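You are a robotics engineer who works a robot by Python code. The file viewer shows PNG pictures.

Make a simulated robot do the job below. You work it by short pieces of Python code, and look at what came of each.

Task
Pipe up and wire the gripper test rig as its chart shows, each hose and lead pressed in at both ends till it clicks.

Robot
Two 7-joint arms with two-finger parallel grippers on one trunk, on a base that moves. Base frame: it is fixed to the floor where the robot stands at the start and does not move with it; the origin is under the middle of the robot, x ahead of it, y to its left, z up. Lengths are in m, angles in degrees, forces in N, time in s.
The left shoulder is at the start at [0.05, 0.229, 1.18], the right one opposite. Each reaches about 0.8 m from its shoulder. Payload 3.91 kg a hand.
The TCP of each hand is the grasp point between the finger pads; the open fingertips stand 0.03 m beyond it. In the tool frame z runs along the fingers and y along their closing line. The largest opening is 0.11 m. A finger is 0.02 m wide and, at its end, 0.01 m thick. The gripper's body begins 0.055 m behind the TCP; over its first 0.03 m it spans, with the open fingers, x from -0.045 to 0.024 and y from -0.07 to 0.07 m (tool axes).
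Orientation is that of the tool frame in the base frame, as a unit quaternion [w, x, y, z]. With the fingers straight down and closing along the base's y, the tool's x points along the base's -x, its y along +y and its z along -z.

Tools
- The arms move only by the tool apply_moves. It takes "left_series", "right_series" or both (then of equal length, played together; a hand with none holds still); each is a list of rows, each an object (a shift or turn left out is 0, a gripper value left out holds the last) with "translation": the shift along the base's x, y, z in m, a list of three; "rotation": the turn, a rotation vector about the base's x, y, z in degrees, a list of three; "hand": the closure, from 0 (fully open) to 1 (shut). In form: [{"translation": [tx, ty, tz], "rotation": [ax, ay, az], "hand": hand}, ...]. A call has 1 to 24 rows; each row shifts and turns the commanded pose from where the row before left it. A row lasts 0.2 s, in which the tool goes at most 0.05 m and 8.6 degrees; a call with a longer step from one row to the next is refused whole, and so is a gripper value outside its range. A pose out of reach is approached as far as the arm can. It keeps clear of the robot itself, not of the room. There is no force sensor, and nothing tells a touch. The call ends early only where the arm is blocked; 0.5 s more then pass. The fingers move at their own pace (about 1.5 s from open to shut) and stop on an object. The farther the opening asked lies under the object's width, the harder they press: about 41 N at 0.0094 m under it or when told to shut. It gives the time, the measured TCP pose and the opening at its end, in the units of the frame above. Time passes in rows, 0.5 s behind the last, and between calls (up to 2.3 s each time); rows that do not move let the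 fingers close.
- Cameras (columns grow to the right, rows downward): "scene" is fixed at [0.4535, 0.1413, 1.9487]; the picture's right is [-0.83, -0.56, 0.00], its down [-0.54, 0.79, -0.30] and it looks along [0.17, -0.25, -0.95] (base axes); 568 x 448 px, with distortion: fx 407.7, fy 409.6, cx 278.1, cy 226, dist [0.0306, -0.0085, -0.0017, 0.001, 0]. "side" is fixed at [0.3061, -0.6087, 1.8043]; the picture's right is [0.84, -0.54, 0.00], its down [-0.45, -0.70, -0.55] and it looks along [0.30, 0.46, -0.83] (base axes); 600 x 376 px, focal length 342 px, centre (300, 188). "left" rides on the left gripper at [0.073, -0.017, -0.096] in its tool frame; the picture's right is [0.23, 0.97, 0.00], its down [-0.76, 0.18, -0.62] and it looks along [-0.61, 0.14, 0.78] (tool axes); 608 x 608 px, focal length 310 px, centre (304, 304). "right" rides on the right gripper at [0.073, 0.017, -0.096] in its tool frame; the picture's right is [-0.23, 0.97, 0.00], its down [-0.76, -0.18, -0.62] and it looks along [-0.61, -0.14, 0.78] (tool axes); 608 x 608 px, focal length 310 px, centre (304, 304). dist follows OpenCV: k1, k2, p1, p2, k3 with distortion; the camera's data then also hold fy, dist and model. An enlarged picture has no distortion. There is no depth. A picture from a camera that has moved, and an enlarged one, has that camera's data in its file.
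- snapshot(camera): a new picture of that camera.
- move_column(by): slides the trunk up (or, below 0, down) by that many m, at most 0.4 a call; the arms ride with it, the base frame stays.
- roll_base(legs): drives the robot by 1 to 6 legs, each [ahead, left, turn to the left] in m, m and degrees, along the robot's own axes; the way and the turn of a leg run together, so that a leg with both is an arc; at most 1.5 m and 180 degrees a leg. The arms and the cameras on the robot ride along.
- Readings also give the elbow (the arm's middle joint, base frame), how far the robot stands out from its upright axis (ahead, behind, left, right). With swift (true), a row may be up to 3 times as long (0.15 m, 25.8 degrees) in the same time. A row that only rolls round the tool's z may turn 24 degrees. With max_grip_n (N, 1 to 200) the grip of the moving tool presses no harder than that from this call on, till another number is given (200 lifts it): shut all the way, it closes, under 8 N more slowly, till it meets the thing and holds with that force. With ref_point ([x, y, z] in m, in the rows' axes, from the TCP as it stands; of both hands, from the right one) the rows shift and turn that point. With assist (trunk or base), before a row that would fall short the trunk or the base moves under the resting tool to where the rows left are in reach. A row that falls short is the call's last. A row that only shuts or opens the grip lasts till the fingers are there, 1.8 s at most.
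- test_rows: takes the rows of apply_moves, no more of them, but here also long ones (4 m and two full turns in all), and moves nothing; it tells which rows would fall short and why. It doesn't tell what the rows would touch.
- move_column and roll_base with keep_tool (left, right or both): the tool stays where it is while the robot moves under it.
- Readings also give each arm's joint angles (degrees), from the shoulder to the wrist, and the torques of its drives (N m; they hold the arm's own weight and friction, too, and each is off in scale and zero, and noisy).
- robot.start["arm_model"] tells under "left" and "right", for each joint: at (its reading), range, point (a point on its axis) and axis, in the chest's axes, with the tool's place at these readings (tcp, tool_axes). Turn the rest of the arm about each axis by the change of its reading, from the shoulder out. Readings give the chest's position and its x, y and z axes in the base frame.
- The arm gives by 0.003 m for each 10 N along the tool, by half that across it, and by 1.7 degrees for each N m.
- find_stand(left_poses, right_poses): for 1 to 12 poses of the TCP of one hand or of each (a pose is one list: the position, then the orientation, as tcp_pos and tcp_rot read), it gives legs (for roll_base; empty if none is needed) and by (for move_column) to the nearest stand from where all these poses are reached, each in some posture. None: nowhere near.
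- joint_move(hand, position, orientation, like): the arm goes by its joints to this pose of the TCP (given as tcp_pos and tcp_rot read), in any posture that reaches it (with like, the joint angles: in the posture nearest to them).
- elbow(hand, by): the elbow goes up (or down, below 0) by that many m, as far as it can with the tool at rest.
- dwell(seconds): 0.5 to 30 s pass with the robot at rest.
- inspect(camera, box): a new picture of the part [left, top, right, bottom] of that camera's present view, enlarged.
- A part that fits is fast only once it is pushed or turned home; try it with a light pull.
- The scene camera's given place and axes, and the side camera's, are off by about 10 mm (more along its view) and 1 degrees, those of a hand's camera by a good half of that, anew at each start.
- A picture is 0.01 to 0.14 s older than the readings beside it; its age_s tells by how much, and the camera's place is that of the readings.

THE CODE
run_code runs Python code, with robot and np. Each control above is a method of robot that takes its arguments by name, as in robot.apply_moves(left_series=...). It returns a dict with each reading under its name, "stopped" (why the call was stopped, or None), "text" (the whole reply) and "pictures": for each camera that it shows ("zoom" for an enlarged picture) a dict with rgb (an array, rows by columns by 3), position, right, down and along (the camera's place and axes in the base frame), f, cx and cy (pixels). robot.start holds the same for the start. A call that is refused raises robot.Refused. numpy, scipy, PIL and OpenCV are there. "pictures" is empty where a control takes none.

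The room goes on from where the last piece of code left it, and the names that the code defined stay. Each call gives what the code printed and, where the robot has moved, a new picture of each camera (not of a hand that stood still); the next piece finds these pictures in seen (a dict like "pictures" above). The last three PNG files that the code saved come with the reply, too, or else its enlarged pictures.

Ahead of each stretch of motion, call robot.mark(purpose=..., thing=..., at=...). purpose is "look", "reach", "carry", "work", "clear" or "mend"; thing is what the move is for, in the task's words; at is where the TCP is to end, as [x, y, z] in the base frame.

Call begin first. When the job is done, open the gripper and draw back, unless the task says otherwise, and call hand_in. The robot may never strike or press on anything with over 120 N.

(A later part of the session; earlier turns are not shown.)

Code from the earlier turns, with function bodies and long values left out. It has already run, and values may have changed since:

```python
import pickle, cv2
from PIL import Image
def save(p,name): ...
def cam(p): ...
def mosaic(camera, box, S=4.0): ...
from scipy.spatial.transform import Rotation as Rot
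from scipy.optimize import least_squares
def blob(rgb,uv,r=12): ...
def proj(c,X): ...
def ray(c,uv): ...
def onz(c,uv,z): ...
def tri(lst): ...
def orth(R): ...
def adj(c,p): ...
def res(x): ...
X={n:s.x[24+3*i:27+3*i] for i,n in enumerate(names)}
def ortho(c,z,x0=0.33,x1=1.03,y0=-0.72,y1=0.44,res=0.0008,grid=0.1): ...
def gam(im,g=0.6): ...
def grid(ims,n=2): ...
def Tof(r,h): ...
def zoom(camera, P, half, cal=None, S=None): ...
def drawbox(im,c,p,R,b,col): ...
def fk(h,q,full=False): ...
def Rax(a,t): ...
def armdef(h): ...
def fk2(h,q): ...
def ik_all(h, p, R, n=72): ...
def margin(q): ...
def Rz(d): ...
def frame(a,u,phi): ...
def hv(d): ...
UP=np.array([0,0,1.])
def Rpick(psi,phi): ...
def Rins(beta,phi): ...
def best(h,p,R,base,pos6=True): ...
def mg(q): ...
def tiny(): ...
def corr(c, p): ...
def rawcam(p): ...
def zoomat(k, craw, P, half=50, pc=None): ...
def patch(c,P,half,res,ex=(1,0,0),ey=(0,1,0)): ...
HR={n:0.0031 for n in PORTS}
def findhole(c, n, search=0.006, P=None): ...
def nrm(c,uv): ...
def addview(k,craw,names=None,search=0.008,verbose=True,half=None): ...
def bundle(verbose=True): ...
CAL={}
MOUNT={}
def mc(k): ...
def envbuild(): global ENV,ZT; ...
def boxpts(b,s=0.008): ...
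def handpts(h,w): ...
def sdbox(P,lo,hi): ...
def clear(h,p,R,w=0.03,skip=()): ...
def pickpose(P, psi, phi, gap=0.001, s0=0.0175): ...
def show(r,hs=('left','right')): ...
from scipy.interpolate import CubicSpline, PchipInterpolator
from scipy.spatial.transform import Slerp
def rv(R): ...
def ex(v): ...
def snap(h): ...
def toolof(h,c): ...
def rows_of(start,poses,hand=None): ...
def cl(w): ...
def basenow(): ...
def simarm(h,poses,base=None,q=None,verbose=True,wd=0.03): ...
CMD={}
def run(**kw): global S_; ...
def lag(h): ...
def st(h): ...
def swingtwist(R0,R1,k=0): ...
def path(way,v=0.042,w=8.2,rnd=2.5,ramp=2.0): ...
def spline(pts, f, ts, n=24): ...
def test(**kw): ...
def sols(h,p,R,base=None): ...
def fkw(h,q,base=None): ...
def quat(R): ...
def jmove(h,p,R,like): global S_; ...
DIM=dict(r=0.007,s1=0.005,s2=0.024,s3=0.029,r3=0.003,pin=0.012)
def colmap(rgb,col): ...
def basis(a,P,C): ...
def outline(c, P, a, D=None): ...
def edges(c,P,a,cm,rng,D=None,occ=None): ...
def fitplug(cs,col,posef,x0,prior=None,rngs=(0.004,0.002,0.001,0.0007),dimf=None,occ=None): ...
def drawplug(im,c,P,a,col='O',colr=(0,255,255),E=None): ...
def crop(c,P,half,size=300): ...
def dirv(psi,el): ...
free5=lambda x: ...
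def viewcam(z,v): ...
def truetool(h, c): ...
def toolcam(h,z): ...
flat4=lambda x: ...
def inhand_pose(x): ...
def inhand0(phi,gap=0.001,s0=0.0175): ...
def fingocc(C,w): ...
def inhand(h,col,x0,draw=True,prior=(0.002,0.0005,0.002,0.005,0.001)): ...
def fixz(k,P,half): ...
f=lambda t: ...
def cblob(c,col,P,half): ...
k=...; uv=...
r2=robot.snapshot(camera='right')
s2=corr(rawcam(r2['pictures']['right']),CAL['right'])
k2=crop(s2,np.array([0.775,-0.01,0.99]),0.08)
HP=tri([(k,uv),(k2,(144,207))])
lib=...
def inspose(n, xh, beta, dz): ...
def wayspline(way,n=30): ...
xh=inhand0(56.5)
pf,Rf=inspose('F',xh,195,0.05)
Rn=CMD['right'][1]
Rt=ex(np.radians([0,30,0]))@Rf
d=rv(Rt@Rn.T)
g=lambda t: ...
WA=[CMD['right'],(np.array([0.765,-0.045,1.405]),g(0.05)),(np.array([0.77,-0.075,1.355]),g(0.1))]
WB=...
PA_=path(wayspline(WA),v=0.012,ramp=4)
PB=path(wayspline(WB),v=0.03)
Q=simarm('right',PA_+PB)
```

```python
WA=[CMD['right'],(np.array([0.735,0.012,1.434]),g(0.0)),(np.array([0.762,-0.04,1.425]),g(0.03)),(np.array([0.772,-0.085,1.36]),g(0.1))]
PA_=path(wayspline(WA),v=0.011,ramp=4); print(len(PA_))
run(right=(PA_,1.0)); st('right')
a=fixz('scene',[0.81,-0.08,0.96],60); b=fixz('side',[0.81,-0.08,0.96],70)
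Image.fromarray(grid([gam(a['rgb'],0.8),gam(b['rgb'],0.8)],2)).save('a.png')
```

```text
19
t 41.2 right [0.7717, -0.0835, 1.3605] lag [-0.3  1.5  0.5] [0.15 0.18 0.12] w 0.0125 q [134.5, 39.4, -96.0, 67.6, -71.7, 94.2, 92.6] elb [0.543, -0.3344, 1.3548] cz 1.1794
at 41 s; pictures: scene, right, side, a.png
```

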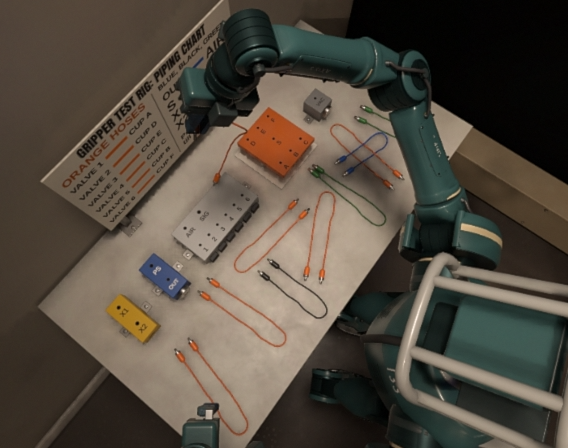

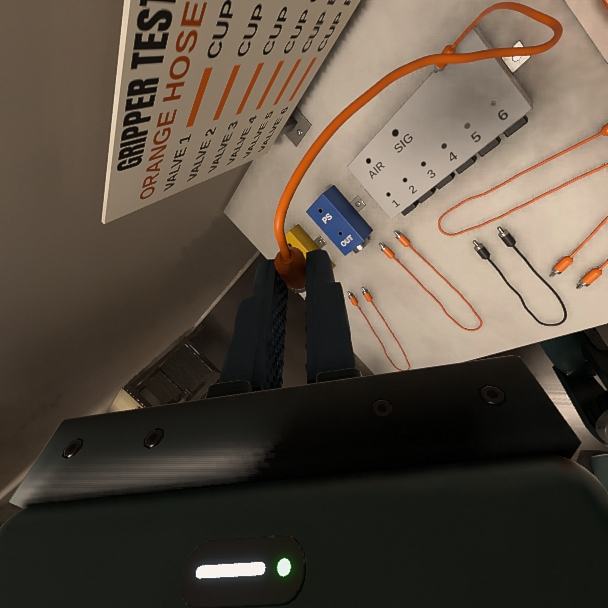

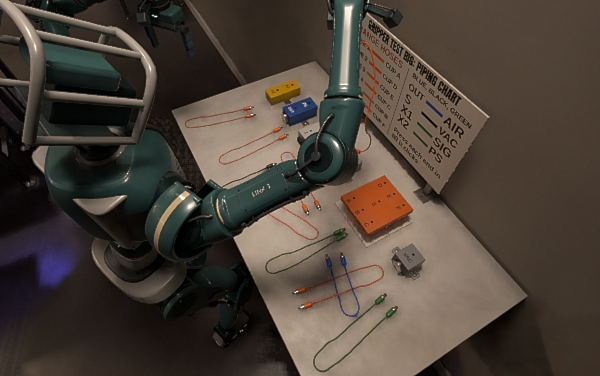

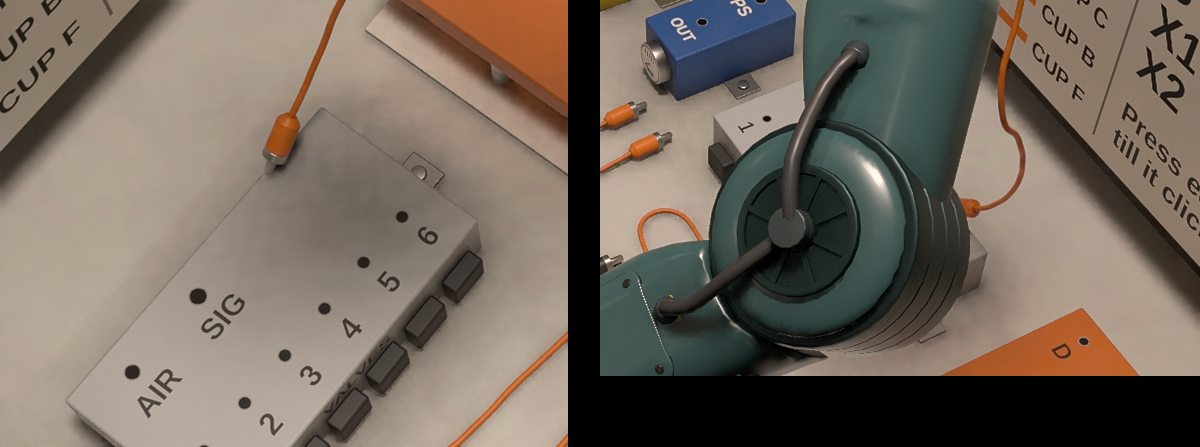

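```python
robot.mark(purpose='mend',thing='orange hose, free end onto the middle of the valve block',at=[0.705,-0.085,1.345])
WA=[CMD['right'],(np.array([0.745,-0.05,1.415]),g(0.1)),(np.array([0.715,-0.015,1.425]),g(0.1)),(np.array([0.705,-0.04,1.39]),g(0.1)),(np.array([0.70,-0.085,1.345]),g(0.1))]
PA_=path(wayspline(WA),v=0.012,ramp=3); print(len(PA_)); Q=simarm('right',PA_)
run(right=(PA_,1.0)); st('right')
a=fixz('scene',[0.81,-0.08,0.96],60)
Image.fromarray(gam(a['rgb'],0.8)).save('a.png')
```

```text
22
right 22 rows; min margin [24. 49. 40. 56. 94. 20. 67.] end [ 143.   47. -102.   88.  -66.   91.  105.] {'fing': ('chart', 174, 0), 'body': ('chart', 231, 0), 'cam': ('chart', 228, 0), 'wrist': ('chart', 264, 0)}
t 46.0 right [0.7006, -0.0843, 1.3461] lag [0.6 0.7 1.1] [0.28 0.13 0.1 ] w 0.0125 q [137.3, 47.1, -93.0, 87.8, -70.2, 95.0, 106.0] elb [0.5257, -0.3728, 1.343] cz 1.1794
at 46 s; pictures: scene, right, side, a.png
```

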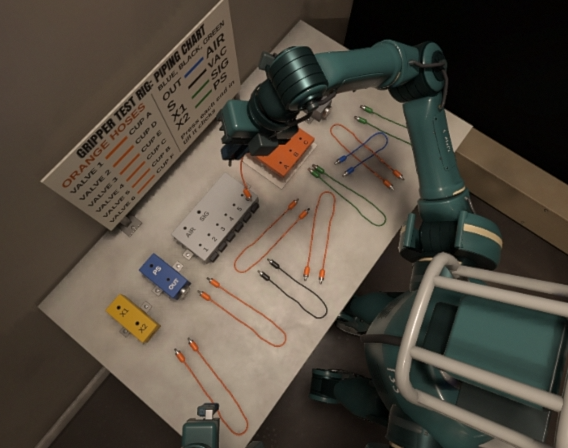

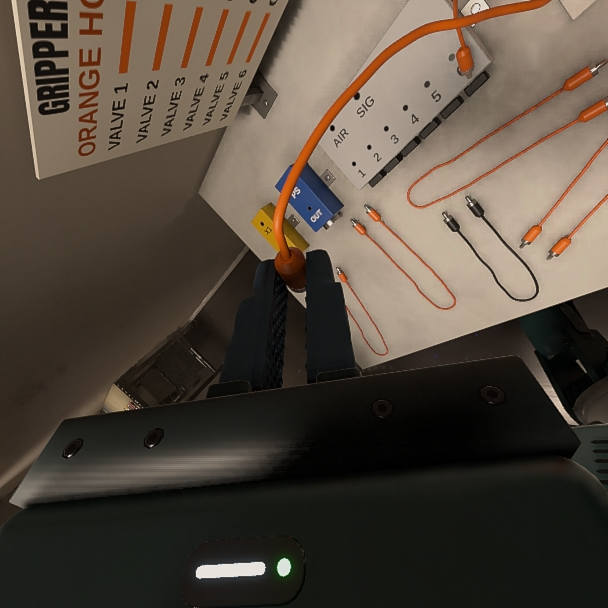

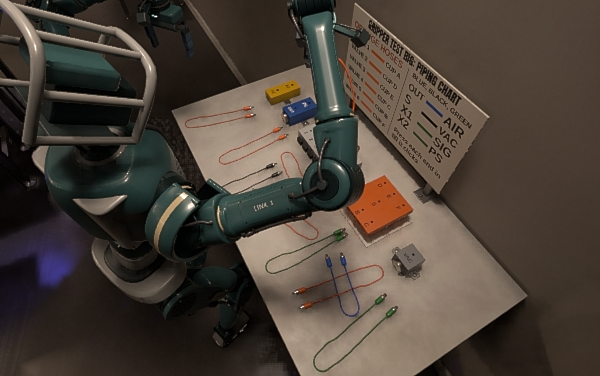

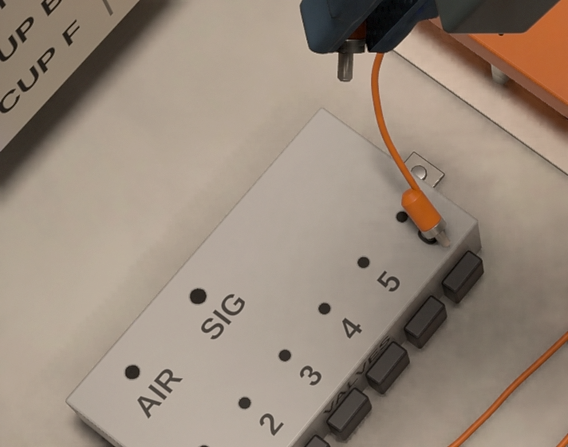

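```python
def tworot(h,R1,pts,ts,v=0.042,ks=(0,-1,1),tail=(),wd=0.03):
    # picks the roll direction that keeps the joints away from their ends
    bestp=None
    for k in ks:
        f=swingtwist(CMD[h][1],R1,k)
        if abs(f.tau)>330: continue
        P=path(spline([CMD[h][0]]+list(pts),f,[0]+list(ts)),v=v)
        import io,contextlib; s=io.StringIO()
        with contextlib.redirect_stdout(s): Q=simarm(h,P+list(tail),wd=wd)
        bad='jump' in s.getvalue() or 'no ik' in s.getvalue()
        sc=len(P)+1000*bad
        if bestp is None or sc<bestp[0]: bestp=(sc,P,s.getvalue(),f.tau)
    print('tau',round(bestp[3]),bestp[2].strip()); return bestp[1]
RL=Rins(150,55); tgt=np.array([0.79,-0.085,0.975])
pl=tgt+hv(150)*0.085+UP*0.025
PLf=tworot('left',RL,[[0.58,0.17,1.13],pl],[0.6,1])
PR=path([CMD['right'],(np.array([0.755,-0.06,1.421]),g(0.1))],v=0.008,ramp=3); print(len(PR))
test(left=PLf,right=PR); tiny()
```

```text
tau -115 left 19 rows; min margin [33. 24. 39. 28. 24. 12. 62.] end [  87.    1.  -99.   88. -140.   42.   62.] {'fing': ('valves', 31, 18), 'body': ('sol', 80, 18), 'cam': ('valves', 163, 18), 'wrist': ('sol', 124, 18)}
16
test: every row is in reach
at 47 s; pictures: scene, side, t.png
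```

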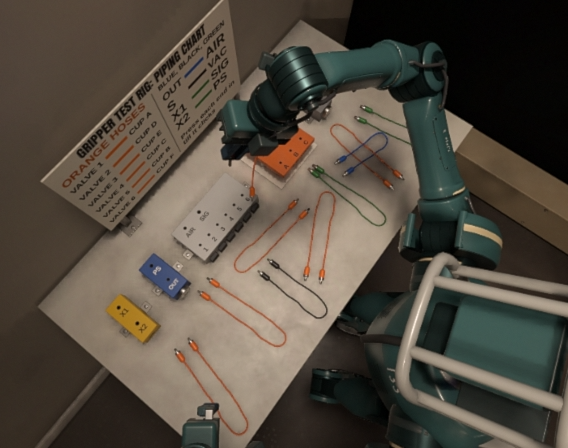

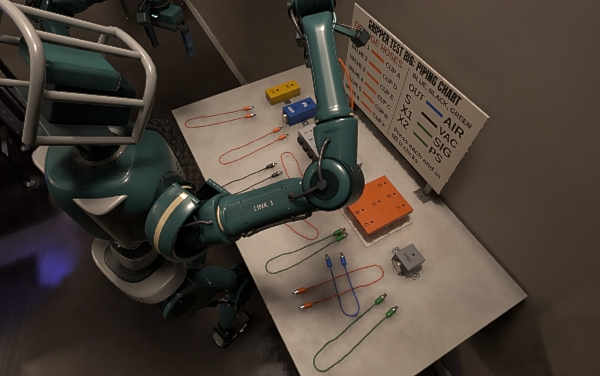

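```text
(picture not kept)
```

```python
PR=path(wayspline([CMD['right'],(np.array([0.71,-0.08,1.41]),g(0.1)),(np.array([0.735,-0.06,1.432]),g(0.1)),(np.array([0.755,-0.05,1.424]),g(0.1))]),v=0.008,ramp=3); print(len(PR))
robot.mark(purpose='reach',thing='orange hose, hanging plug for valve 6',at=tgt.tolist())
run(left=(PLf,cl(0.05)),right=(PR,1.0)); st('right'); st('left')
S_=robot.dwell(seconds=2)
a=fixz('scene',[0.80,-0.08,0.97],50)
Image.fromarray(gam(a['rgb'],0.8)).save('a.png')
```

```text
20
t 51.5 right [0.755, -0.0499, 1.4247] lag [0.  0.1 0.7] [0.19 0.29 0.14] w 0.0125 q [138.0, 26.7, -93.8, 50.5, -70.6, 101.0, 89.9] elb [0.5336, -0.2744, 1.3899] cz 1.1769
t 51.5 left [0.7153, -0.0416, 0.9996] lag [-1.1  0.9 -0.4] [ 0.05  0.1  -0.17] w 0.0508 q [89.2, 1.1, -101.5, 87.9, -139.1, 40.8, 64.1] elb [0.4445, 0.299, 1.1688] cz 1.1769
at 54 s; pictures: scene, right, left, side, a.png
```

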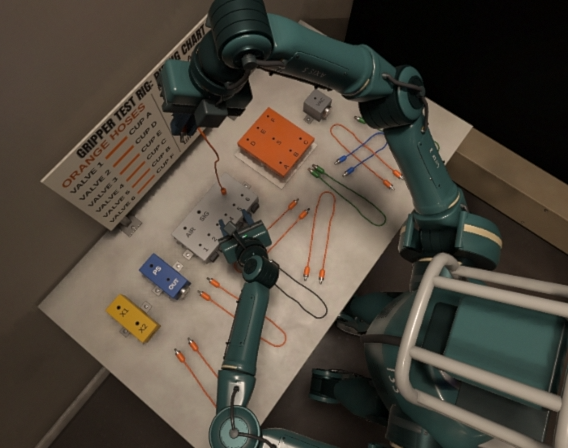

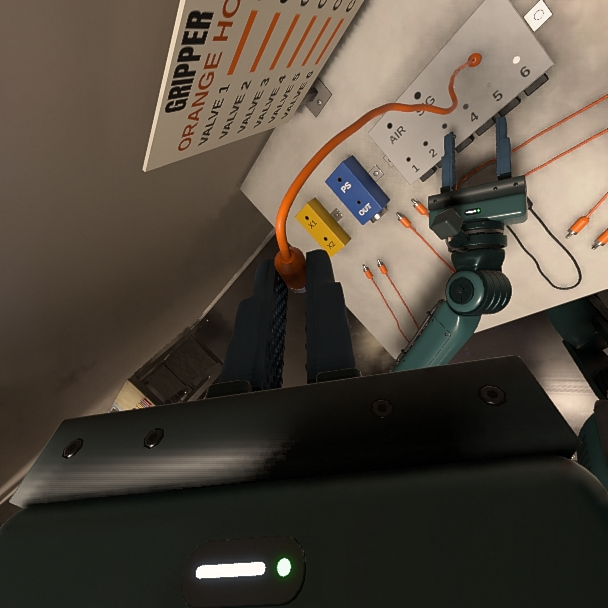

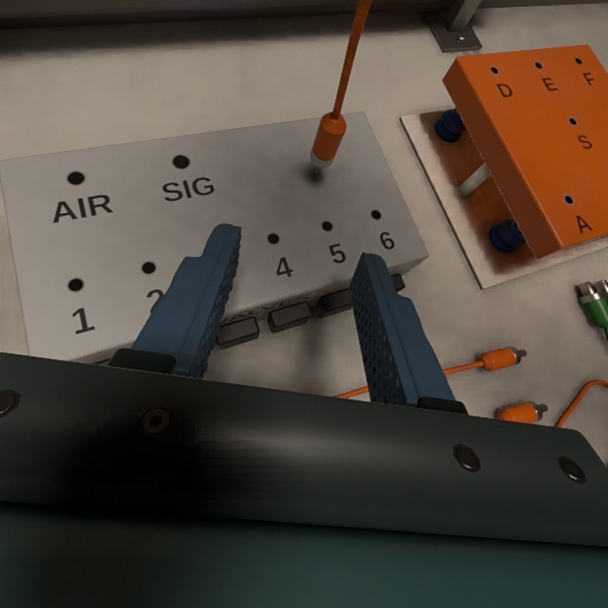

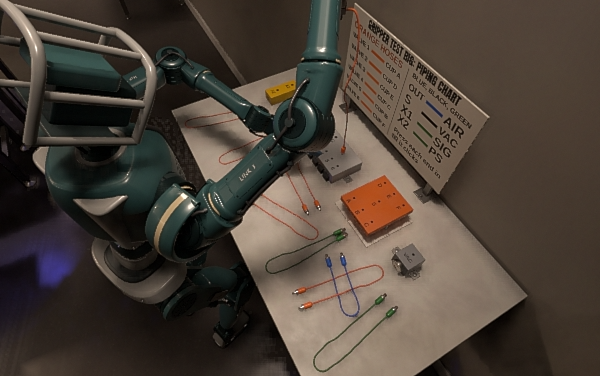

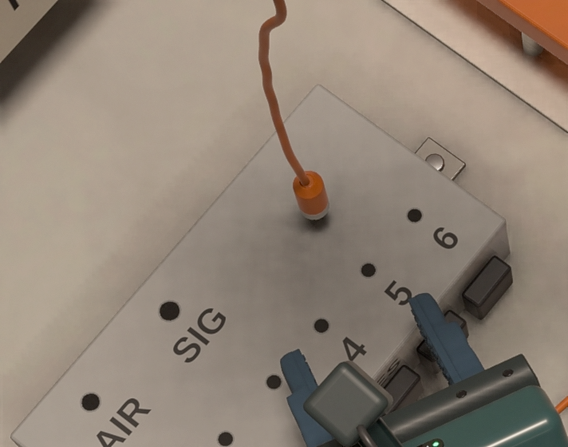

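```python
S_=robot.dwell(seconds=3)
c=snap('left'); v=addview('left',c); cr=snap('right'); addview('right',cr); bundle(); envbuild()
tp,tR=truetool('left',viewcam(c,v)); offL=tp-CMD['left'][0]; print('true-cmd',offL*1e3,np.degrees(rv(tR@CMD['left'][1].T)))
down5=lambda x:(x[:3],np.array([x[3]*10,x[4]*10,-1])/np.linalg.norm([x[3]*10,x[4]*10,1]))
for i in range(2):
    G=np.array([0.80,-0.10,0.97]); cs=[viewcam(zoomat('left',c,G,50),v),fixz('scene',G,47),fixz('side',G,50)]
    G=tri([cblob(k,'O',G,0.03) for k in cs])
    x,ne,md,E=fitplug(cs,'O',down5,np.r_[G-UP*0.016,0,0]); print(G,down5(x),ne,md)
PP,PA=down5(x); ims=[]
for k in cs:
    k=crop(k,PP-PA*0.01,0.03,300); ims.append(drawplug(gam(k['rgb'],0.8).copy(),k,PP,PA))
Image.fromarray(grid(ims,3)).save('a.png')
```

```text
left 1(-2.0,-1.7) 2(-2.0,-1.4) 4(-2.0,-0.7) 5(-1.9,-0.3) 6(-1.9,0.1) AIR(-2.7,-1.6) SIG(-2.7,-0.9) A(-1.5,1.8) D(-3.0,2.2) E(-3.0,2.8) F(-2.9,3.4) S(-2.2,2.5)
right 1(-2.4,0.2) 2(-2.4,0.3) 3(-2.4,0.3) 4(-2.4,0.3) 5(-2.5,0.5) AIR(-2.4,0.2) SIG(-2.5,0.3) PS(-2.4,0.0) OUT(-2.3,0.1) X1(-2.4,-0.3) X2(-2.3,-0.3)
cost 52.4 519 port shift mm [-0.49 -0.08 -0.17] sd [0.41 0.39 0.53]
left [ 2.5  -0.92 10.34] [ 0.24  0.18 -0.25] sd [0.24 0.24 0.32]
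right [ 3.28 -4.79 -6.32] [ 0.24 -0.16  0.13] sd [0.26 0.23 0.37]
 view 9 [ 0.31 -1.45 -0.34] [-0.101 -0.027  0.023]
 view 10 [-0.82 -0.51 -1.41] [-0.06   0.031 -0.022]
 view 11 [-0.26 -0.73 -0.71] [-0.042  0.044  0.083]
true-cmd [-1.3725  1.8442 -0.1061] [0.0789 0.0118 0.0056]
[ 0.8019 -0.0941  0.9757] (array([ 0.8031, -0.094 ,  0.9593]), array([ 0.0569,  0.0001, -0.9984])) [59, 40, 56] 1.2223167819686087
[ 0.8019 -0.0941  0.9757] (array([ 0.803 , -0.0941,  0.9593]), array([ 0.0567, -0.0007, -0.9984])) [59, 40, 56] 1.2317444256123997
at 58 s; pictures: scene, side, a.png
```

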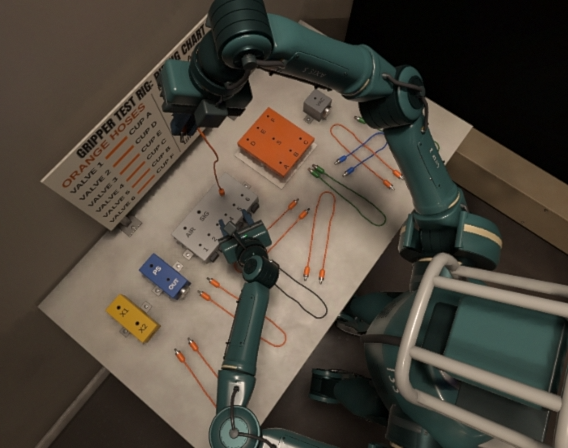

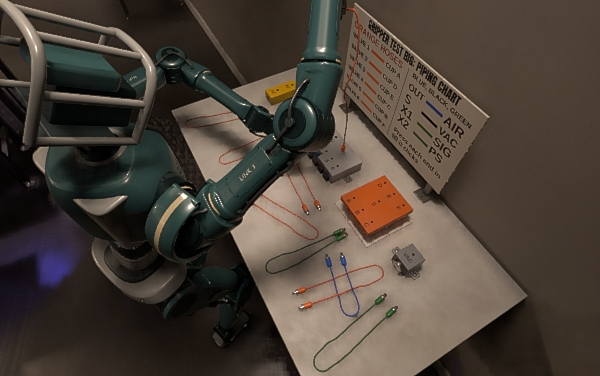

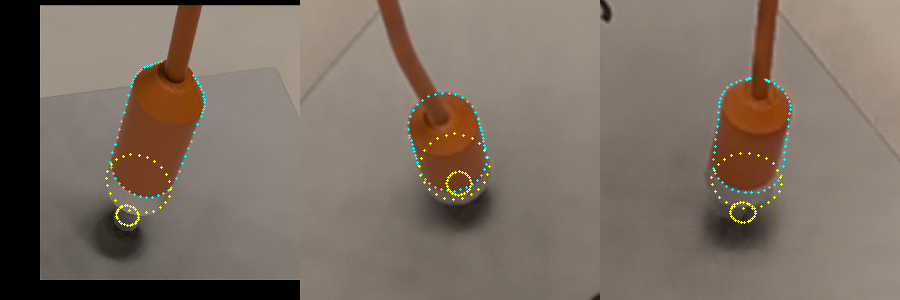

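```python
phi=52; u=hv(152); u=u-(u@PA)*PA; u/=np.linalg.norm(u); R=frame(PA,u,phi)
p=PP-PA*0.0195-R@[0,0,0.019]-offL
xl0=np.r_[R.T@(PP-p-offL),np.radians(phi)/10,0]; print(xl0,clear('left',p,R,0.036))
P=path(wayspline([CMD['left'],(p+u*0.035+UP*0.003,R),(p,R)]),v=0.016); Q=simarm('left',P)
robot.mark(purpose='reach',thing='orange hose, hanging plug for valve 6',at=p.tolist())
run(left=(P,list(np.linspace(cl(0.05),cl(0.036),4)))); st('left')
S_=robot.apply_moves(left_series=[dict(hand=1.0)]); st('left')
xl,im=inhand('left','O',xl0,prior=(0.003,0.0005,0.003,0.01,0.0005))
G=PP-PA*0.016; a=crop(fixz('scene',G,47),G,0.035,380); b=crop(fixz('side',G,50),G,0.035,380)
Image.fromarray(grid([im,gam(a['rgb'],0.8),gam(b['rgb'],0.8)],3)).save('a.png')
```

```text
[-0.0154  0.      0.031   0.0908  0.    ] {'fing': ('valves', 20), 'body': ('valves', 44), 'cam': ('valves', 140), 'wrist': ('valves', 78)}
left 8 rows; min margin [ 82.   8.  47.  56.  25.  74. 109.] end [  83.  -15.  -97.   58. -131.   37.   46.] {'fing': ('valves', 20, 5), 'body': ('valves', 44, 6), 'cam': ('valves', 140, 6), 'wrist': ('valves', 78, 7)}
t 59.9 left [0.7885, -0.088, 0.9895] lag [-0.9  0.8 -0.3] [-0.11  0.16 -0.14] w 0.0359 q [86.9, -15.7, -103.1, 58.2, -127.8, 33.4, 51.2] elb [0.4577, 0.2087, 1.1618] cz 1.1805
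t 60.6 left [0.7885, -0.0879, 0.9895] lag [-0.9  0.9 -0.3] [-0.17  0.17 -0.04] w 0.0122 q [86.9, -15.7, -103.1, 58.2, -127.8, 33.4, 51.2] elb [0.4577, 0.2087, 1.1618] cz 1.1805
inhand phi 53.7 yaw 0.0  tip shift mm along -0.32 up 1.44 y 0.07 [14] 0.32
at 61 s; pictures: scene, left, side, a.png
```

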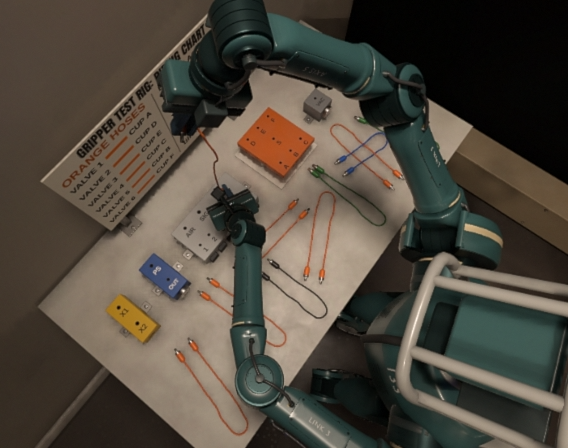

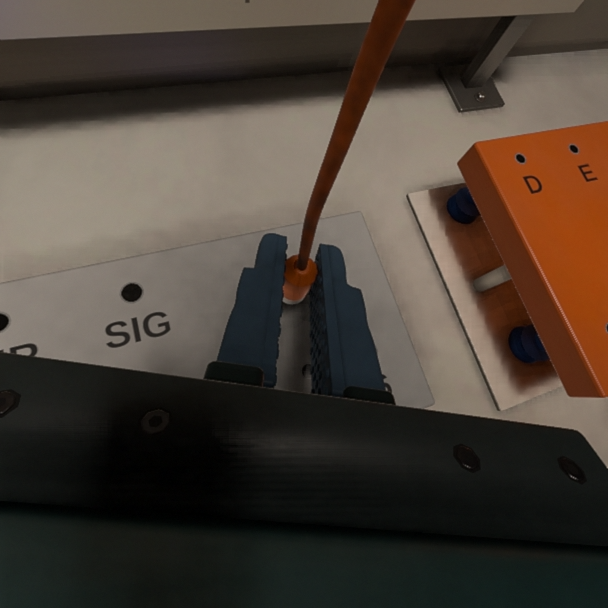

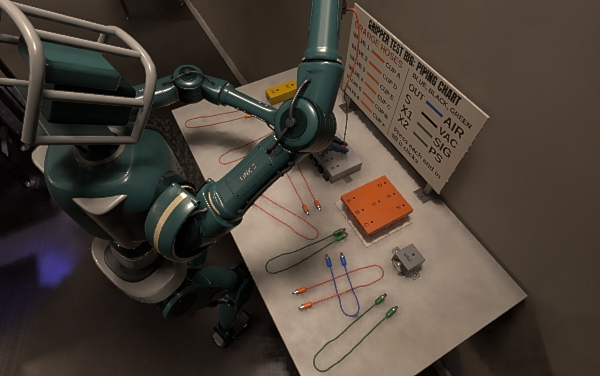

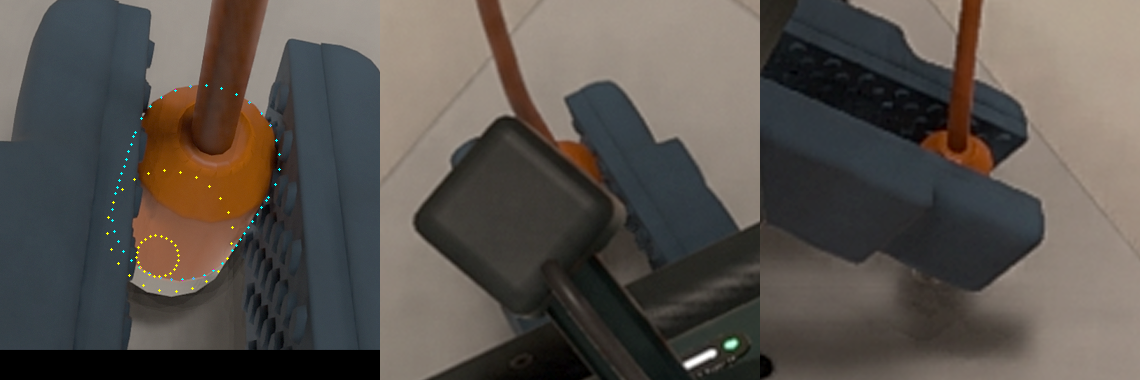

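```python
lib=r'''
def colmap(rgb,col):
    a=cv2.GaussianBlur(rgb.astype(np.float32),(0,0),0.8); r,g,b=a[...,0],a[...,1],a[...,2]
    if col=='O': return np.clip(((r-g)/(r+g+20)-0.02)/0.2,-0.3,1.2)
    if col=='B': return np.clip(((b-r)/(r+b+20)+0.04)/0.36,-0.1,1.3)
    if col=='G': return np.clip(((g-np.maximum(r,b))/(r+g+b+25)+0.03)/0.10,-0.1,1.2)
    if col=='K': return np.clip((110-a.max(2))/60,-0.3,1.5)
def inhand(h,col,x0,sal=0.0004,sup=0.001,sphi=3,sy=0.0005,syaw=0.4):
    m=corr(MOUNT[h],CAL[h]); m.update(f=309.9,cx=304,cy=304); P0,a0=inhand_pose(x0); u0=np.array([-a0[2],0,a0[0]]); u0*=-np.sign(u0[2]); u,v=proj(m,P0-a0*0.015)
    z=robot.inspect(camera=h,box=[int(u-50),int(v-50),int(u+51),int(v+51)])['pictures']['zoom']; m.update(f=z['f'],cx=z['cx'],cy=z['cy'],rgb=z['rgb'])
    def tox(y):
        x=np.r_[0,0,0,x0[3]+y[3],x0[4]+y[4]]; a=inhand_pose(x)[1]; x[:3]=P0-a0*0.017+a0*y[0]+u0*y[1]+[0,y[2],0]+a*0.017; return x
    occ=fingocc(m['C'],S_[h+'_gripper_width']+0.0012)
    y,ne,md,E=fitplug([m],col,lambda y:inhand_pose(tox(y)),np.zeros(5),prior=[sal/2,sup,sy,np.radians(sphi)/10,np.radians(syaw)/20],rngs=(0.0018,0.001,0.0005),occ=occ)
    x=tox(y); P,a=inhand_pose(x); dt=(P+a*0.011)-(P0+a0*0.011)
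    print('inhand phi %.1f yaw %.1f  tip shift mm along %.2f up %.2f y %.2f'%(np.degrees(x[3]*10),np.degrees(x[4]*10),dt@a0*1e3,dt@u0*1e3,dt[1]*1e3),ne,round(md,2))
    k=crop(m,P-a*0.016,0.017,340); im=gam(k['rgb'],0.7).copy(); drawplug(im,k,P,a,col)
    for li,j,p,n,sc in E[0]:
        q=(p-[m['cx'],m['cy']])*k['f']/m['f']+[k['cx'],k['cy']]-0.5; cv2.circle(im,(int(round(q[0])),int(round(q[1]))),1,(255,0,255),-1)
    return x,im
'''
open('lib9.py','w').write(lib); exec(lib)
xl,im=inhand('left','O',xl0,sal=0.0006,sup=0.003,sphi=4)
xr,im2=inhand('right','O',inhand0(57))
Image.fromarray(grid([im,im2],2)).save('a.png')
p6,R6=inspose('6',xl,158,0.0115+0.005)
PLf=path(wayspline([CMD['left'],(p6-offL+UP*0.002,R6),(p6-offL,R6)]),v=0.01); Q=simarm('left',PLf)
pf,Rf=inspose('F',xr,195,0.0115+0.012)
Rn=CMD['right'][1]; Rt=ex(np.radians([0,22,0]))@Rf; d=rv(Rt@Rn.T); g=lambda t:ex(d*t)@Rn
WB=[CMD['right'],(np.array([0.80,-0.09,1.33]),g(0.25)),(np.array([0.855,-0.16,1.2]),g(0.65)),(np.array([0.865,-0.27,1.10]),g(1.0)),(pf+UP*0.03,Rf),(pf,Rf)]
PB=path(wayspline(WB),v=0.03); Q=simarm('right',PB)
```

```text
inhand phi 54.6 yaw 0.1  tip shift mm along -0.04 up 1.76 y 0.17 [15] 0.44
inhand phi 55.9 yaw -0.2  tip shift mm along 0.11 up -0.67 y -0.41 [21] 0.65
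left 8 rows; min margin [ 85.   5.  47.  56.  22.  67. 108.] end [  83.  -18.  -97.   66. -142.   48.   64.] {'fing': ('valves', 20, 0), 'body': ('valves', 44, 0), 'cam': ('valves', 140, 0), 'wrist': ('valves', 79, 0)}
right 21 rows; min margin [31. 49. 42. 37. 42. 17. 83.] end [  88.   98. -100.  107. -122.   26.   35.] {'fing': ('plate', 24, 20), 'body': ('plate', 46, 20), 'cam': ('chart', 45, 13), 'wrist': ('plate', 72, 20)}
at 61 s; pictures: a.png
```

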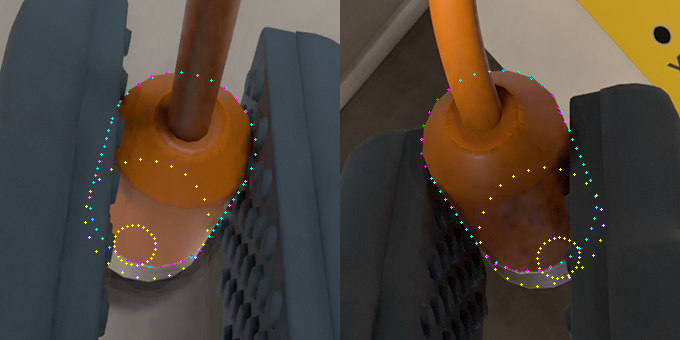

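```python
CMD['left']=(CMD['left'][0]+offL,CMD['left'][1])
p6,R6=inspose('6',xl,151,0.0115+0.005)
PLf=path(wayspline([CMD['left'],(p6+UP*0.002,R6),(p6,R6)]),v=0.008); Q=simarm('left',PLf)
PLf=[CMD['left']]*3+PLf
if test(left=PLf,right=PB):
    robot.mark(purpose='carry',thing='orange hose, ends to valve 6 and cup F',at=p6.tolist())
    run(left=(PLf,1.0),right=(PB,1.0)); st('left'); st('right')
tiny()
```

```text
left 9 rows; min margin [ 85.   8.  47.  57.  27.  73. 117.] end [  83.  -15.  -97.   67. -137.   42.   55.] {'fing': ('valves', 20, 0), 'body': ('valves', 44, 0), 'cam': ('valves', 140, 0), 'wrist': ('valves', 80, 0)}
test: every row is in reach
t 65.4 left [0.7515, -0.1184, 0.9909] lag [ 1.9 -1.6  0.2] [0.26 0.11 0.1 ] w 0.0122 q [87.4, -15.9, -102.2, 66.4, -133.5, 38.7, 59.6] elb [0.4623, 0.2057, 1.1637] cz 1.1788
t 65.4 right [0.8108, -0.3554, 1.0078] lag [-0.2 -1.  -0.4] [0.02 0.22 0.16] w 0.0125 q [102.4, 98.0, -112.7, 107.1, -121.2, 28.3, 32.1] elb [0.3922, -0.5221, 1.1645] cz 1.1788
at 65 s; pictures: scene, right, left, side, t.png
```

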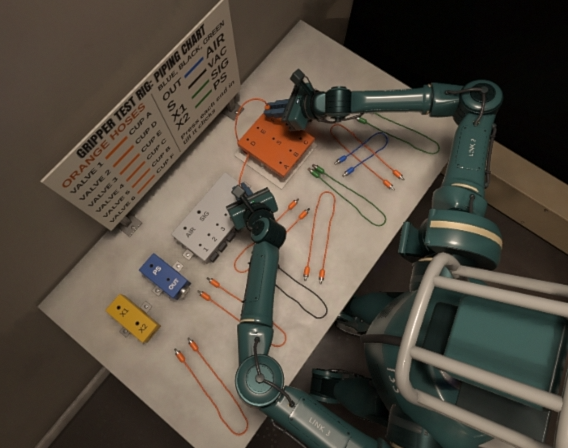

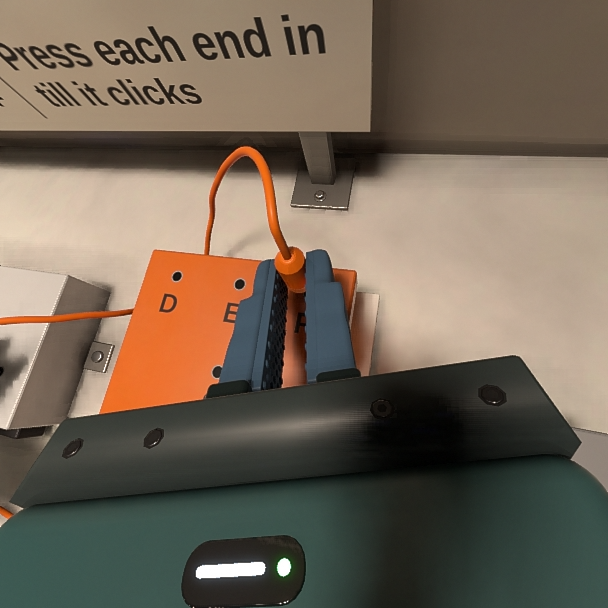

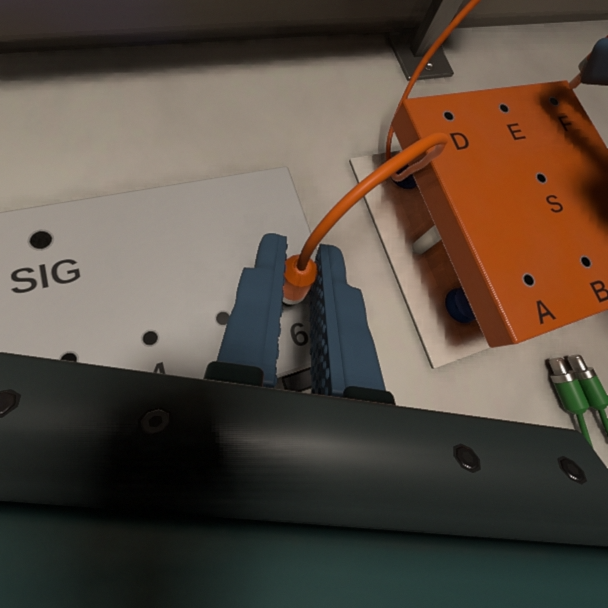

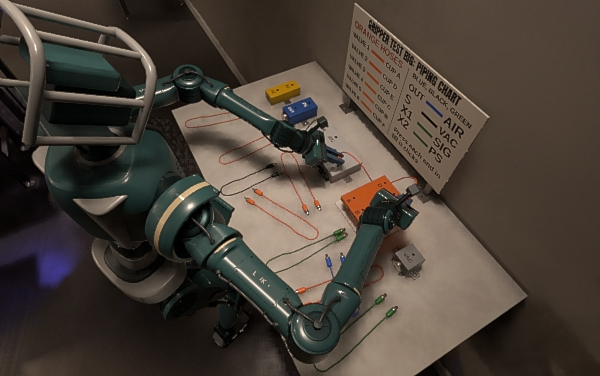

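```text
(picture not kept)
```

```python
lib=r'''
def locate(h,names=None,keep=True,verbose=True):
    c=snap(h); v=addview(h,c,names,verbose=False)
    P=np.array([X[n] for n in v['ob']]).reshape(-1,3); uv=np.array([o[0] for o in v['ob'].values()]).reshape(-1,2)
    def res(e):
        k=corr(c,CAL[h]+e); q=(P-k['C'])@k['R'].T
        return np.r_[((q[:,:2]/q[:,2:]-uv)/(0.0002+0.00006/q[:,2:])).ravel(),e[:3]/0.0009,e[3:]/np.radians(0.12)]
    s=least_squares(res,np.zeros(6),x_scale=1e-3,loss='soft_l1',f_scale=2); v['e']=s.x; v['raw']=c
    tp,tR=truetool(h,viewcam(c,v)); v['tool']=(tp,tR); v['cov']=np.linalg.inv(s.jac.T@s.jac)
    if verbose: print(h,'sees',' '.join(v['ob']),'| cost %.1f sd'%s.cost,np.round(np.sqrt(np.diag(v['cov']))[:3]*1e3,2),'true-cmd',np.round((tp-CMD[h][0])*1e3,2),np.round(np.degrees(rv(tR@CMD[h][1].T)),2))
    return v
def tiperr(v,n,x):
    tp,tR=v['tool']; P,a=inhand_pose(x); Pw=tp+tR@P; aw=tR@a; tip=Pw+aw*DIM['pin']
    print(' tip-port mm',np.round((tip-X[n])*1e3,2),'lean deg',np.round(np.degrees(aw[:2]),2)); return tip-X[n],Pw,aw
def ring(im,c,P,r,col=(0,255,0)):
    for t in np.linspace(0,2*np.pi,20,endpoint=False):
        p=proj(c,P+r*np.array([np.cos(t),np.sin(t),0]))-0.5; cv2.circle(im,(int(round(p[0])),int(round(p[1]))),1,col,-1)
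def checkims(cs,Pw,aw,n,col,size=300):
    out=[]
    for c in cs:
        k=crop(c,Pw+aw*0.004,0.022,size); im=drawplug(gam(k['rgb'],0.7).copy(),k,Pw,aw,col); ring(im,k,X[n],HR[n]); out.append(im)
    return out
'''
open('lib10.py','w').write(lib); exec(lib)
vl=locate('left'); xl2,im=inhand('left','O',xl); el,Pl,al=tiperr(vl,'6',xl)
vr=locate('right'); xr2,im2=inhand('right','O',xr); er,Pr,ar=tiperr(vr,'F',xr)
ims=checkims([fixz('side',Pl,50),viewcam(zoomat('left',vl['raw'],Pl,50),vl)],Pl,al,'6','O')+checkims([fixz('scene',Pr,47),viewcam(zoomat('left',vl['raw'],Pr,50),vl)],Pr,ar,'F','O')
Image.fromarray(grid(ims,4)).save('a.png')
```

```text
left sees 4 SIG A B D E S | cost 2.1 sd [0.22 0.14 0.08] true-cmd [0.96 0.01 0.65] [0.31 0.2  0.07]
inhand phi 54.8 yaw 0.1  tip shift mm along -0.00 up 0.08 y 0.01 [16] 0.48
 tip-port mm [0.82 0.25 5.57] lean deg [-0.2   0.31]
right sees D E | cost 0.3 sd [0.38 0.38 0.6 ] true-cmd [-0.31  0.85  0.03] [0.12 0.18 0.07]
inhand phi 56.5 yaw -0.2  tip shift mm along 0.07 up 0.32 y 0.08 [14] 0.69
 tip-port mm [-0.44  0.96 11.97] lean deg [-0.18  0.12]
at 66 s; pictures: a.png
```

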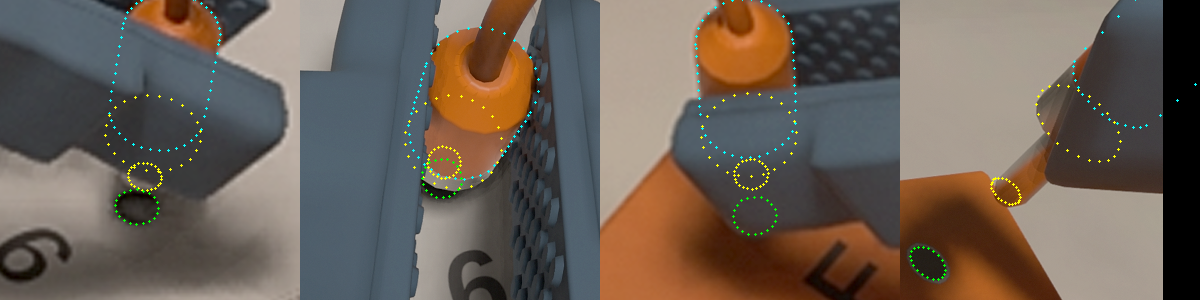

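```python
def line(h,offs):
    p,R=CMD[h]; return [(p+np.array(o,float),R) for o in offs]
robot.mark(purpose='work',thing='orange hose into valve 6',at=(CMD['left'][0]-el-UP*0.0115).tolist())
q0=np.array(S_['left_joint torques'])
e=-el*[1,1,0]; H=el[2]+DIM['pin']
run(left=(line('left',[e-UP*d for d in (0.001,0.003,0.006,0.009,0.012,0.015,H)]),1.0)); st('left'); print(np.array(S_['left_joint torques'])-q0)
vl=locate('left'); xl2,im=inhand('left','O',xl); el2,Pl,al=tiperr(vl,'6',xl2)
ims=checkims([fixz('side',Pl,50),viewcam(zoomat('left',vl['raw'],Pl,50),vl)],Pl,al,'6','O')
Image.fromarray(grid(ims,2)).save('a.png')
```

```text
t 67.4 left [0.7495, -0.1187, 0.9787] lag [ 0.7 -1.7  5.1] [-0.14 -0.63 -0.28] w 0.0122 q [85.3, -15.8, -102.8, 66.2, -137.3, 37.6, 61.4] elb [0.4599, 0.2043, 1.1502] cz 1.1789
[-4.85  0.89 -4.77  1.6   0.61  0.55  0.11]
left sees 4 5 SIG A D E S | cost 1.7 sd [0.16 0.14 0.08] true-cmd [ 0.84 -0.06  4.96] [-0.15 -0.67 -0.13]
inhand phi 54.9 yaw 0.2  tip shift mm along 0.00 up 0.14 y 0.07 [16] 0.63
 tip-port mm [ 0.33 -0.45 -6.94] lean deg [ 0.32 -0.1 ]
at 67 s; pictures: scene, left, side, a.png
```

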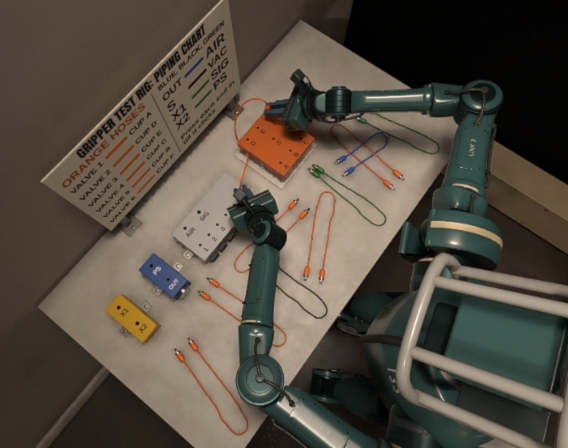

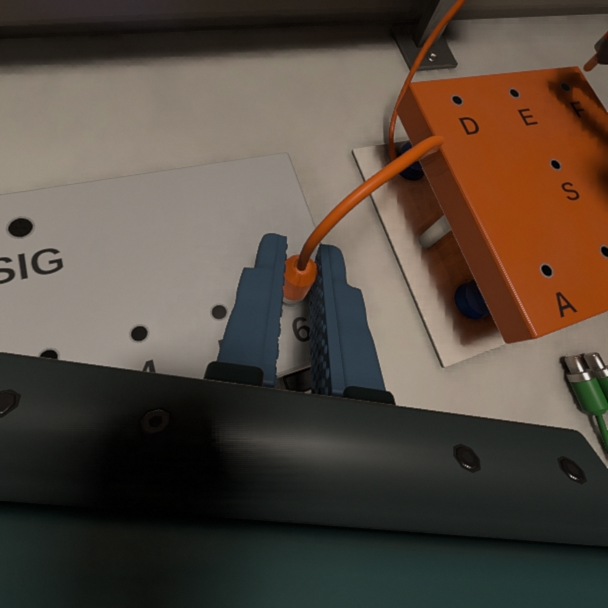

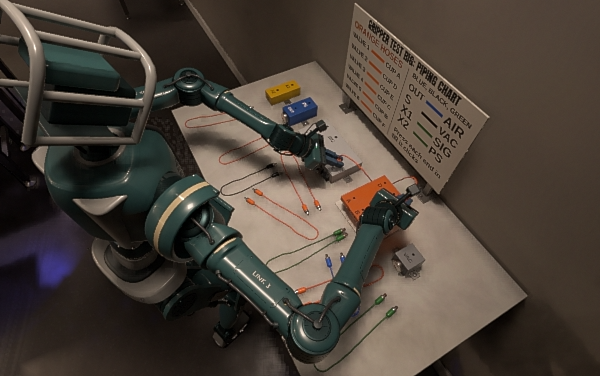

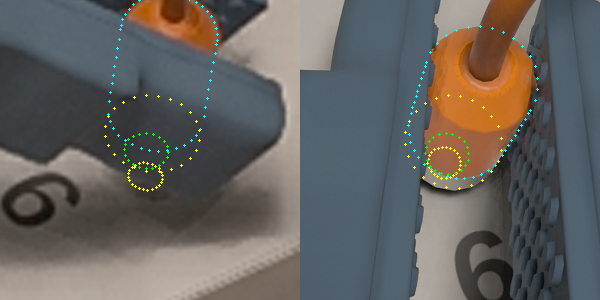

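```python
def force(h,t0):
    q=np.array(S_[h+'_joint angles']); P,R,pts,axs=fk(h,q,True); Rb=Rz(S_['robot x, y, heading'][2])
    J=np.cross(axs,P-pts); dt=np.array(S_[h+'_joint torques'])-t0
    F=np.linalg.lstsq(np.r_[J,0.03*np.eye(3)],np.r_[-dt,0,0,0],rcond=None)[0]; return np.round(Rb@F,1)
print('force on hand',force('left',q0))
run(left=(line('left',[-UP*d for d in (0.0015,0.003,0.004)]),1.0)); st('left'); print(force('left',q0))
vl=locate('left'); xl2,im=inhand('left','O',xl); el2,Pl,al=tiperr(vl,'6',xl2); tiny()
```

```text
force on hand [ 6.6 -4.1  9.1]
t 68.1 left [0.7498, -0.119, 0.9735] lag [ 1.  -2.   3.9] [-0.19 -0.62 -0.18] w 0.0122 q [84.8, -15.8, -102.9, 66.0, -137.9, 37.4, 61.6] elb [0.4606, 0.2092, 1.1481] cz 1.1788
[ 1.4  0.1 10.6]
left sees 4 5 A D E S | cost 1.2 sd [0.26 0.14 0.14] true-cmd [0.85 0.1  4.75] [-0.26 -0.62 -0.15]
inhand phi 55.0 yaw 0.2  tip shift mm along 0.00 up 0.13 y 0.06 [16] 0.55
 tip-port mm [  0.31  -0.36 -11.14] lean deg [ 0.27 -0.17]
at 68 s; pictures: scene, left, side, t.png
```

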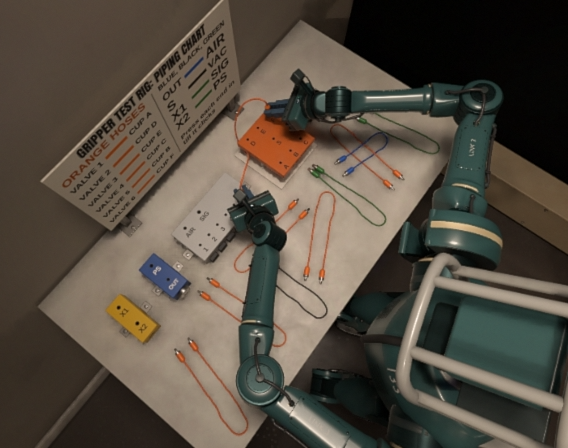

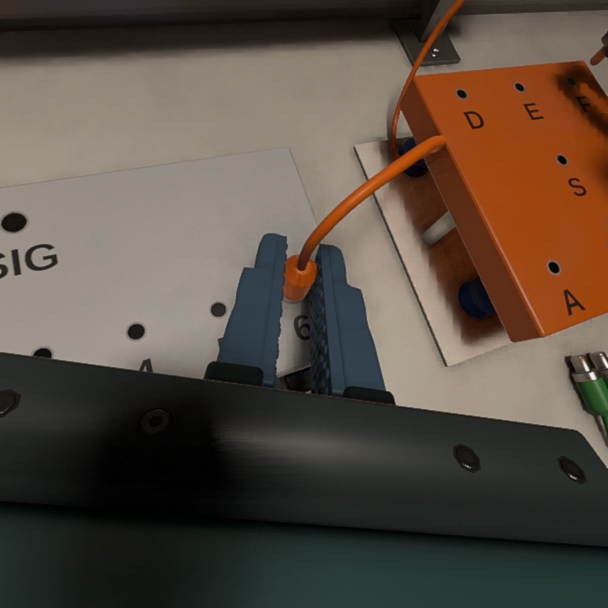

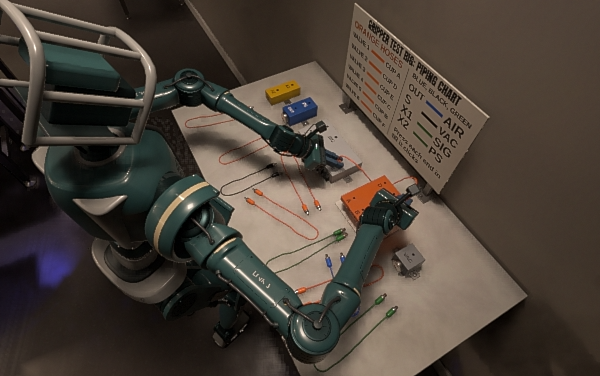

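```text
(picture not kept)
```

```python
run(left=(line('left',[-UP*d for d in (0.002,0.004,0.005)]),1.0)); st('left'); print(force('left',q0))
vl=locate('left'); xl2,im=inhand('left','O',xl); el2,Pl,al=tiperr(vl,'6',xl2); tiny()
```

```text
t 69.0 left [0.7501, -0.1187, 0.9744] lag [ 1.3 -1.7  9.8] [-0.32 -1.12 -0.18] w 0.0122 q [84.4, -15.9, -102.9, 65.8, -138.8, 37.2, 61.9] elb [0.4622, 0.2094, 1.1435] cz 1.1796
[-0.   1.8 19.7]
left sees 4 5 A D E S | cost 1.5 sd [0.25 0.14 0.14] true-cmd [0.59 0.11 9.19] [-0.33 -1.   -0.12]
inhand phi 54.8 yaw 0.2  tip shift mm along -0.00 up 0.09 y 0.07 [15] 0.51
 tip-port mm [  0.37  -0.42 -11.59] lean deg [ 0.75 -0.33]
at 69 s; pictures: scene, side, t.png
```

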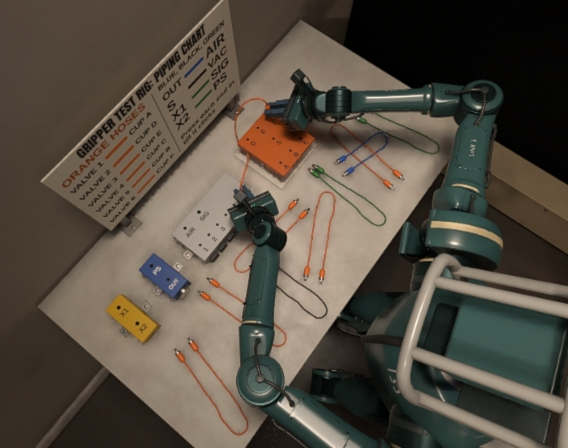

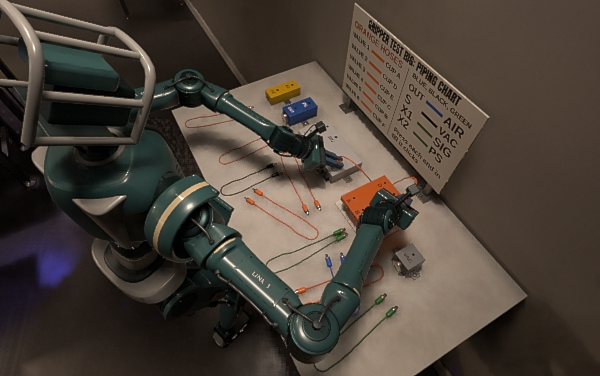

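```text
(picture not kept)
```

```python
run(left=(line('left',[UP*d for d in (0.004,0.009,0.0115,0.013)]),1.0)); st('left'); print(force('left',q0))
vl=locate('left'); xl2,im=inhand('left','O',xl); el2,Pl,al=tiperr(vl,'6',xl2); tiny()
```

```text
t 69.9 left [0.7495, -0.1186, 0.9733] lag [ 0.7 -1.6 -4.3] [ 0.21  0.12 -0.05] w 0.0122 q [85.0, -15.9, -102.7, 65.9, -136.4, 37.8, 60.4] elb [0.4606, 0.2097, 1.1489] cz 1.1807
[ 2.6 -2.  -9.3]
left sees 4 5 A D E S | cost 2.7 sd [0.25 0.14 0.14] true-cmd [ 1.26 -0.1  -3.39] [ 0.07  0.08 -0.14]
inhand phi 54.9 yaw 0.2  tip shift mm along 0.00 up 0.13 y 0.08 [16] 0.59
 tip-port mm [  0.21  -0.33 -11.48] lean deg [-0.43  0.13]
at 70 s; pictures: scene, side, t.png
```

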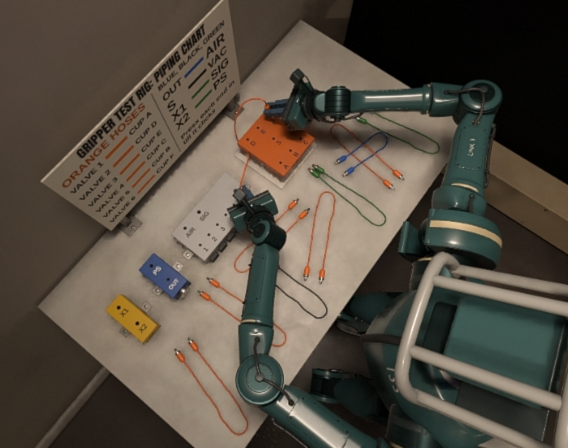

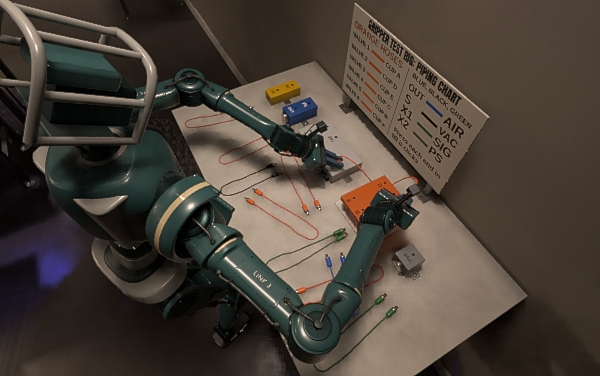

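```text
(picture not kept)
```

```python
run(left=(line('left',[UP*d for d in (0.0015,0.0025)]),1.0)); st('left'); print(force('left',q0))
vl=locate('left'); xl2,im=inhand('left','O',xl); el2,Pl,al=tiperr(vl,'6',xl2); tiny()
```

```text
t 70.5 left [0.7508, -0.1185, 0.9772] lag [ 2.  -1.5 -2.9] [ 0.07  0.37 -0.18] w 0.0122 q [85.2, -16.0, -102.6, 65.8, -135.8, 38.0, 60.2] elb [0.4618, 0.2034, 1.1516] cz 1.1809
[  5.9  -4.5 -11.7]
left sees 4 5 A D E S | cost 1.1 sd [0.25 0.14 0.14] true-cmd [ 1.43 -0.2  -4.51] [ 0.15  0.3  -0.05]
inhand phi 55.0 yaw 0.2  tip shift mm along 0.00 up 0.14 y 0.08 [16] 0.57
 tip-port mm [  0.21  -0.35 -10.17] lean deg [-0.66  0.22]
at 71 s; pictures: scene, side, t.png
```

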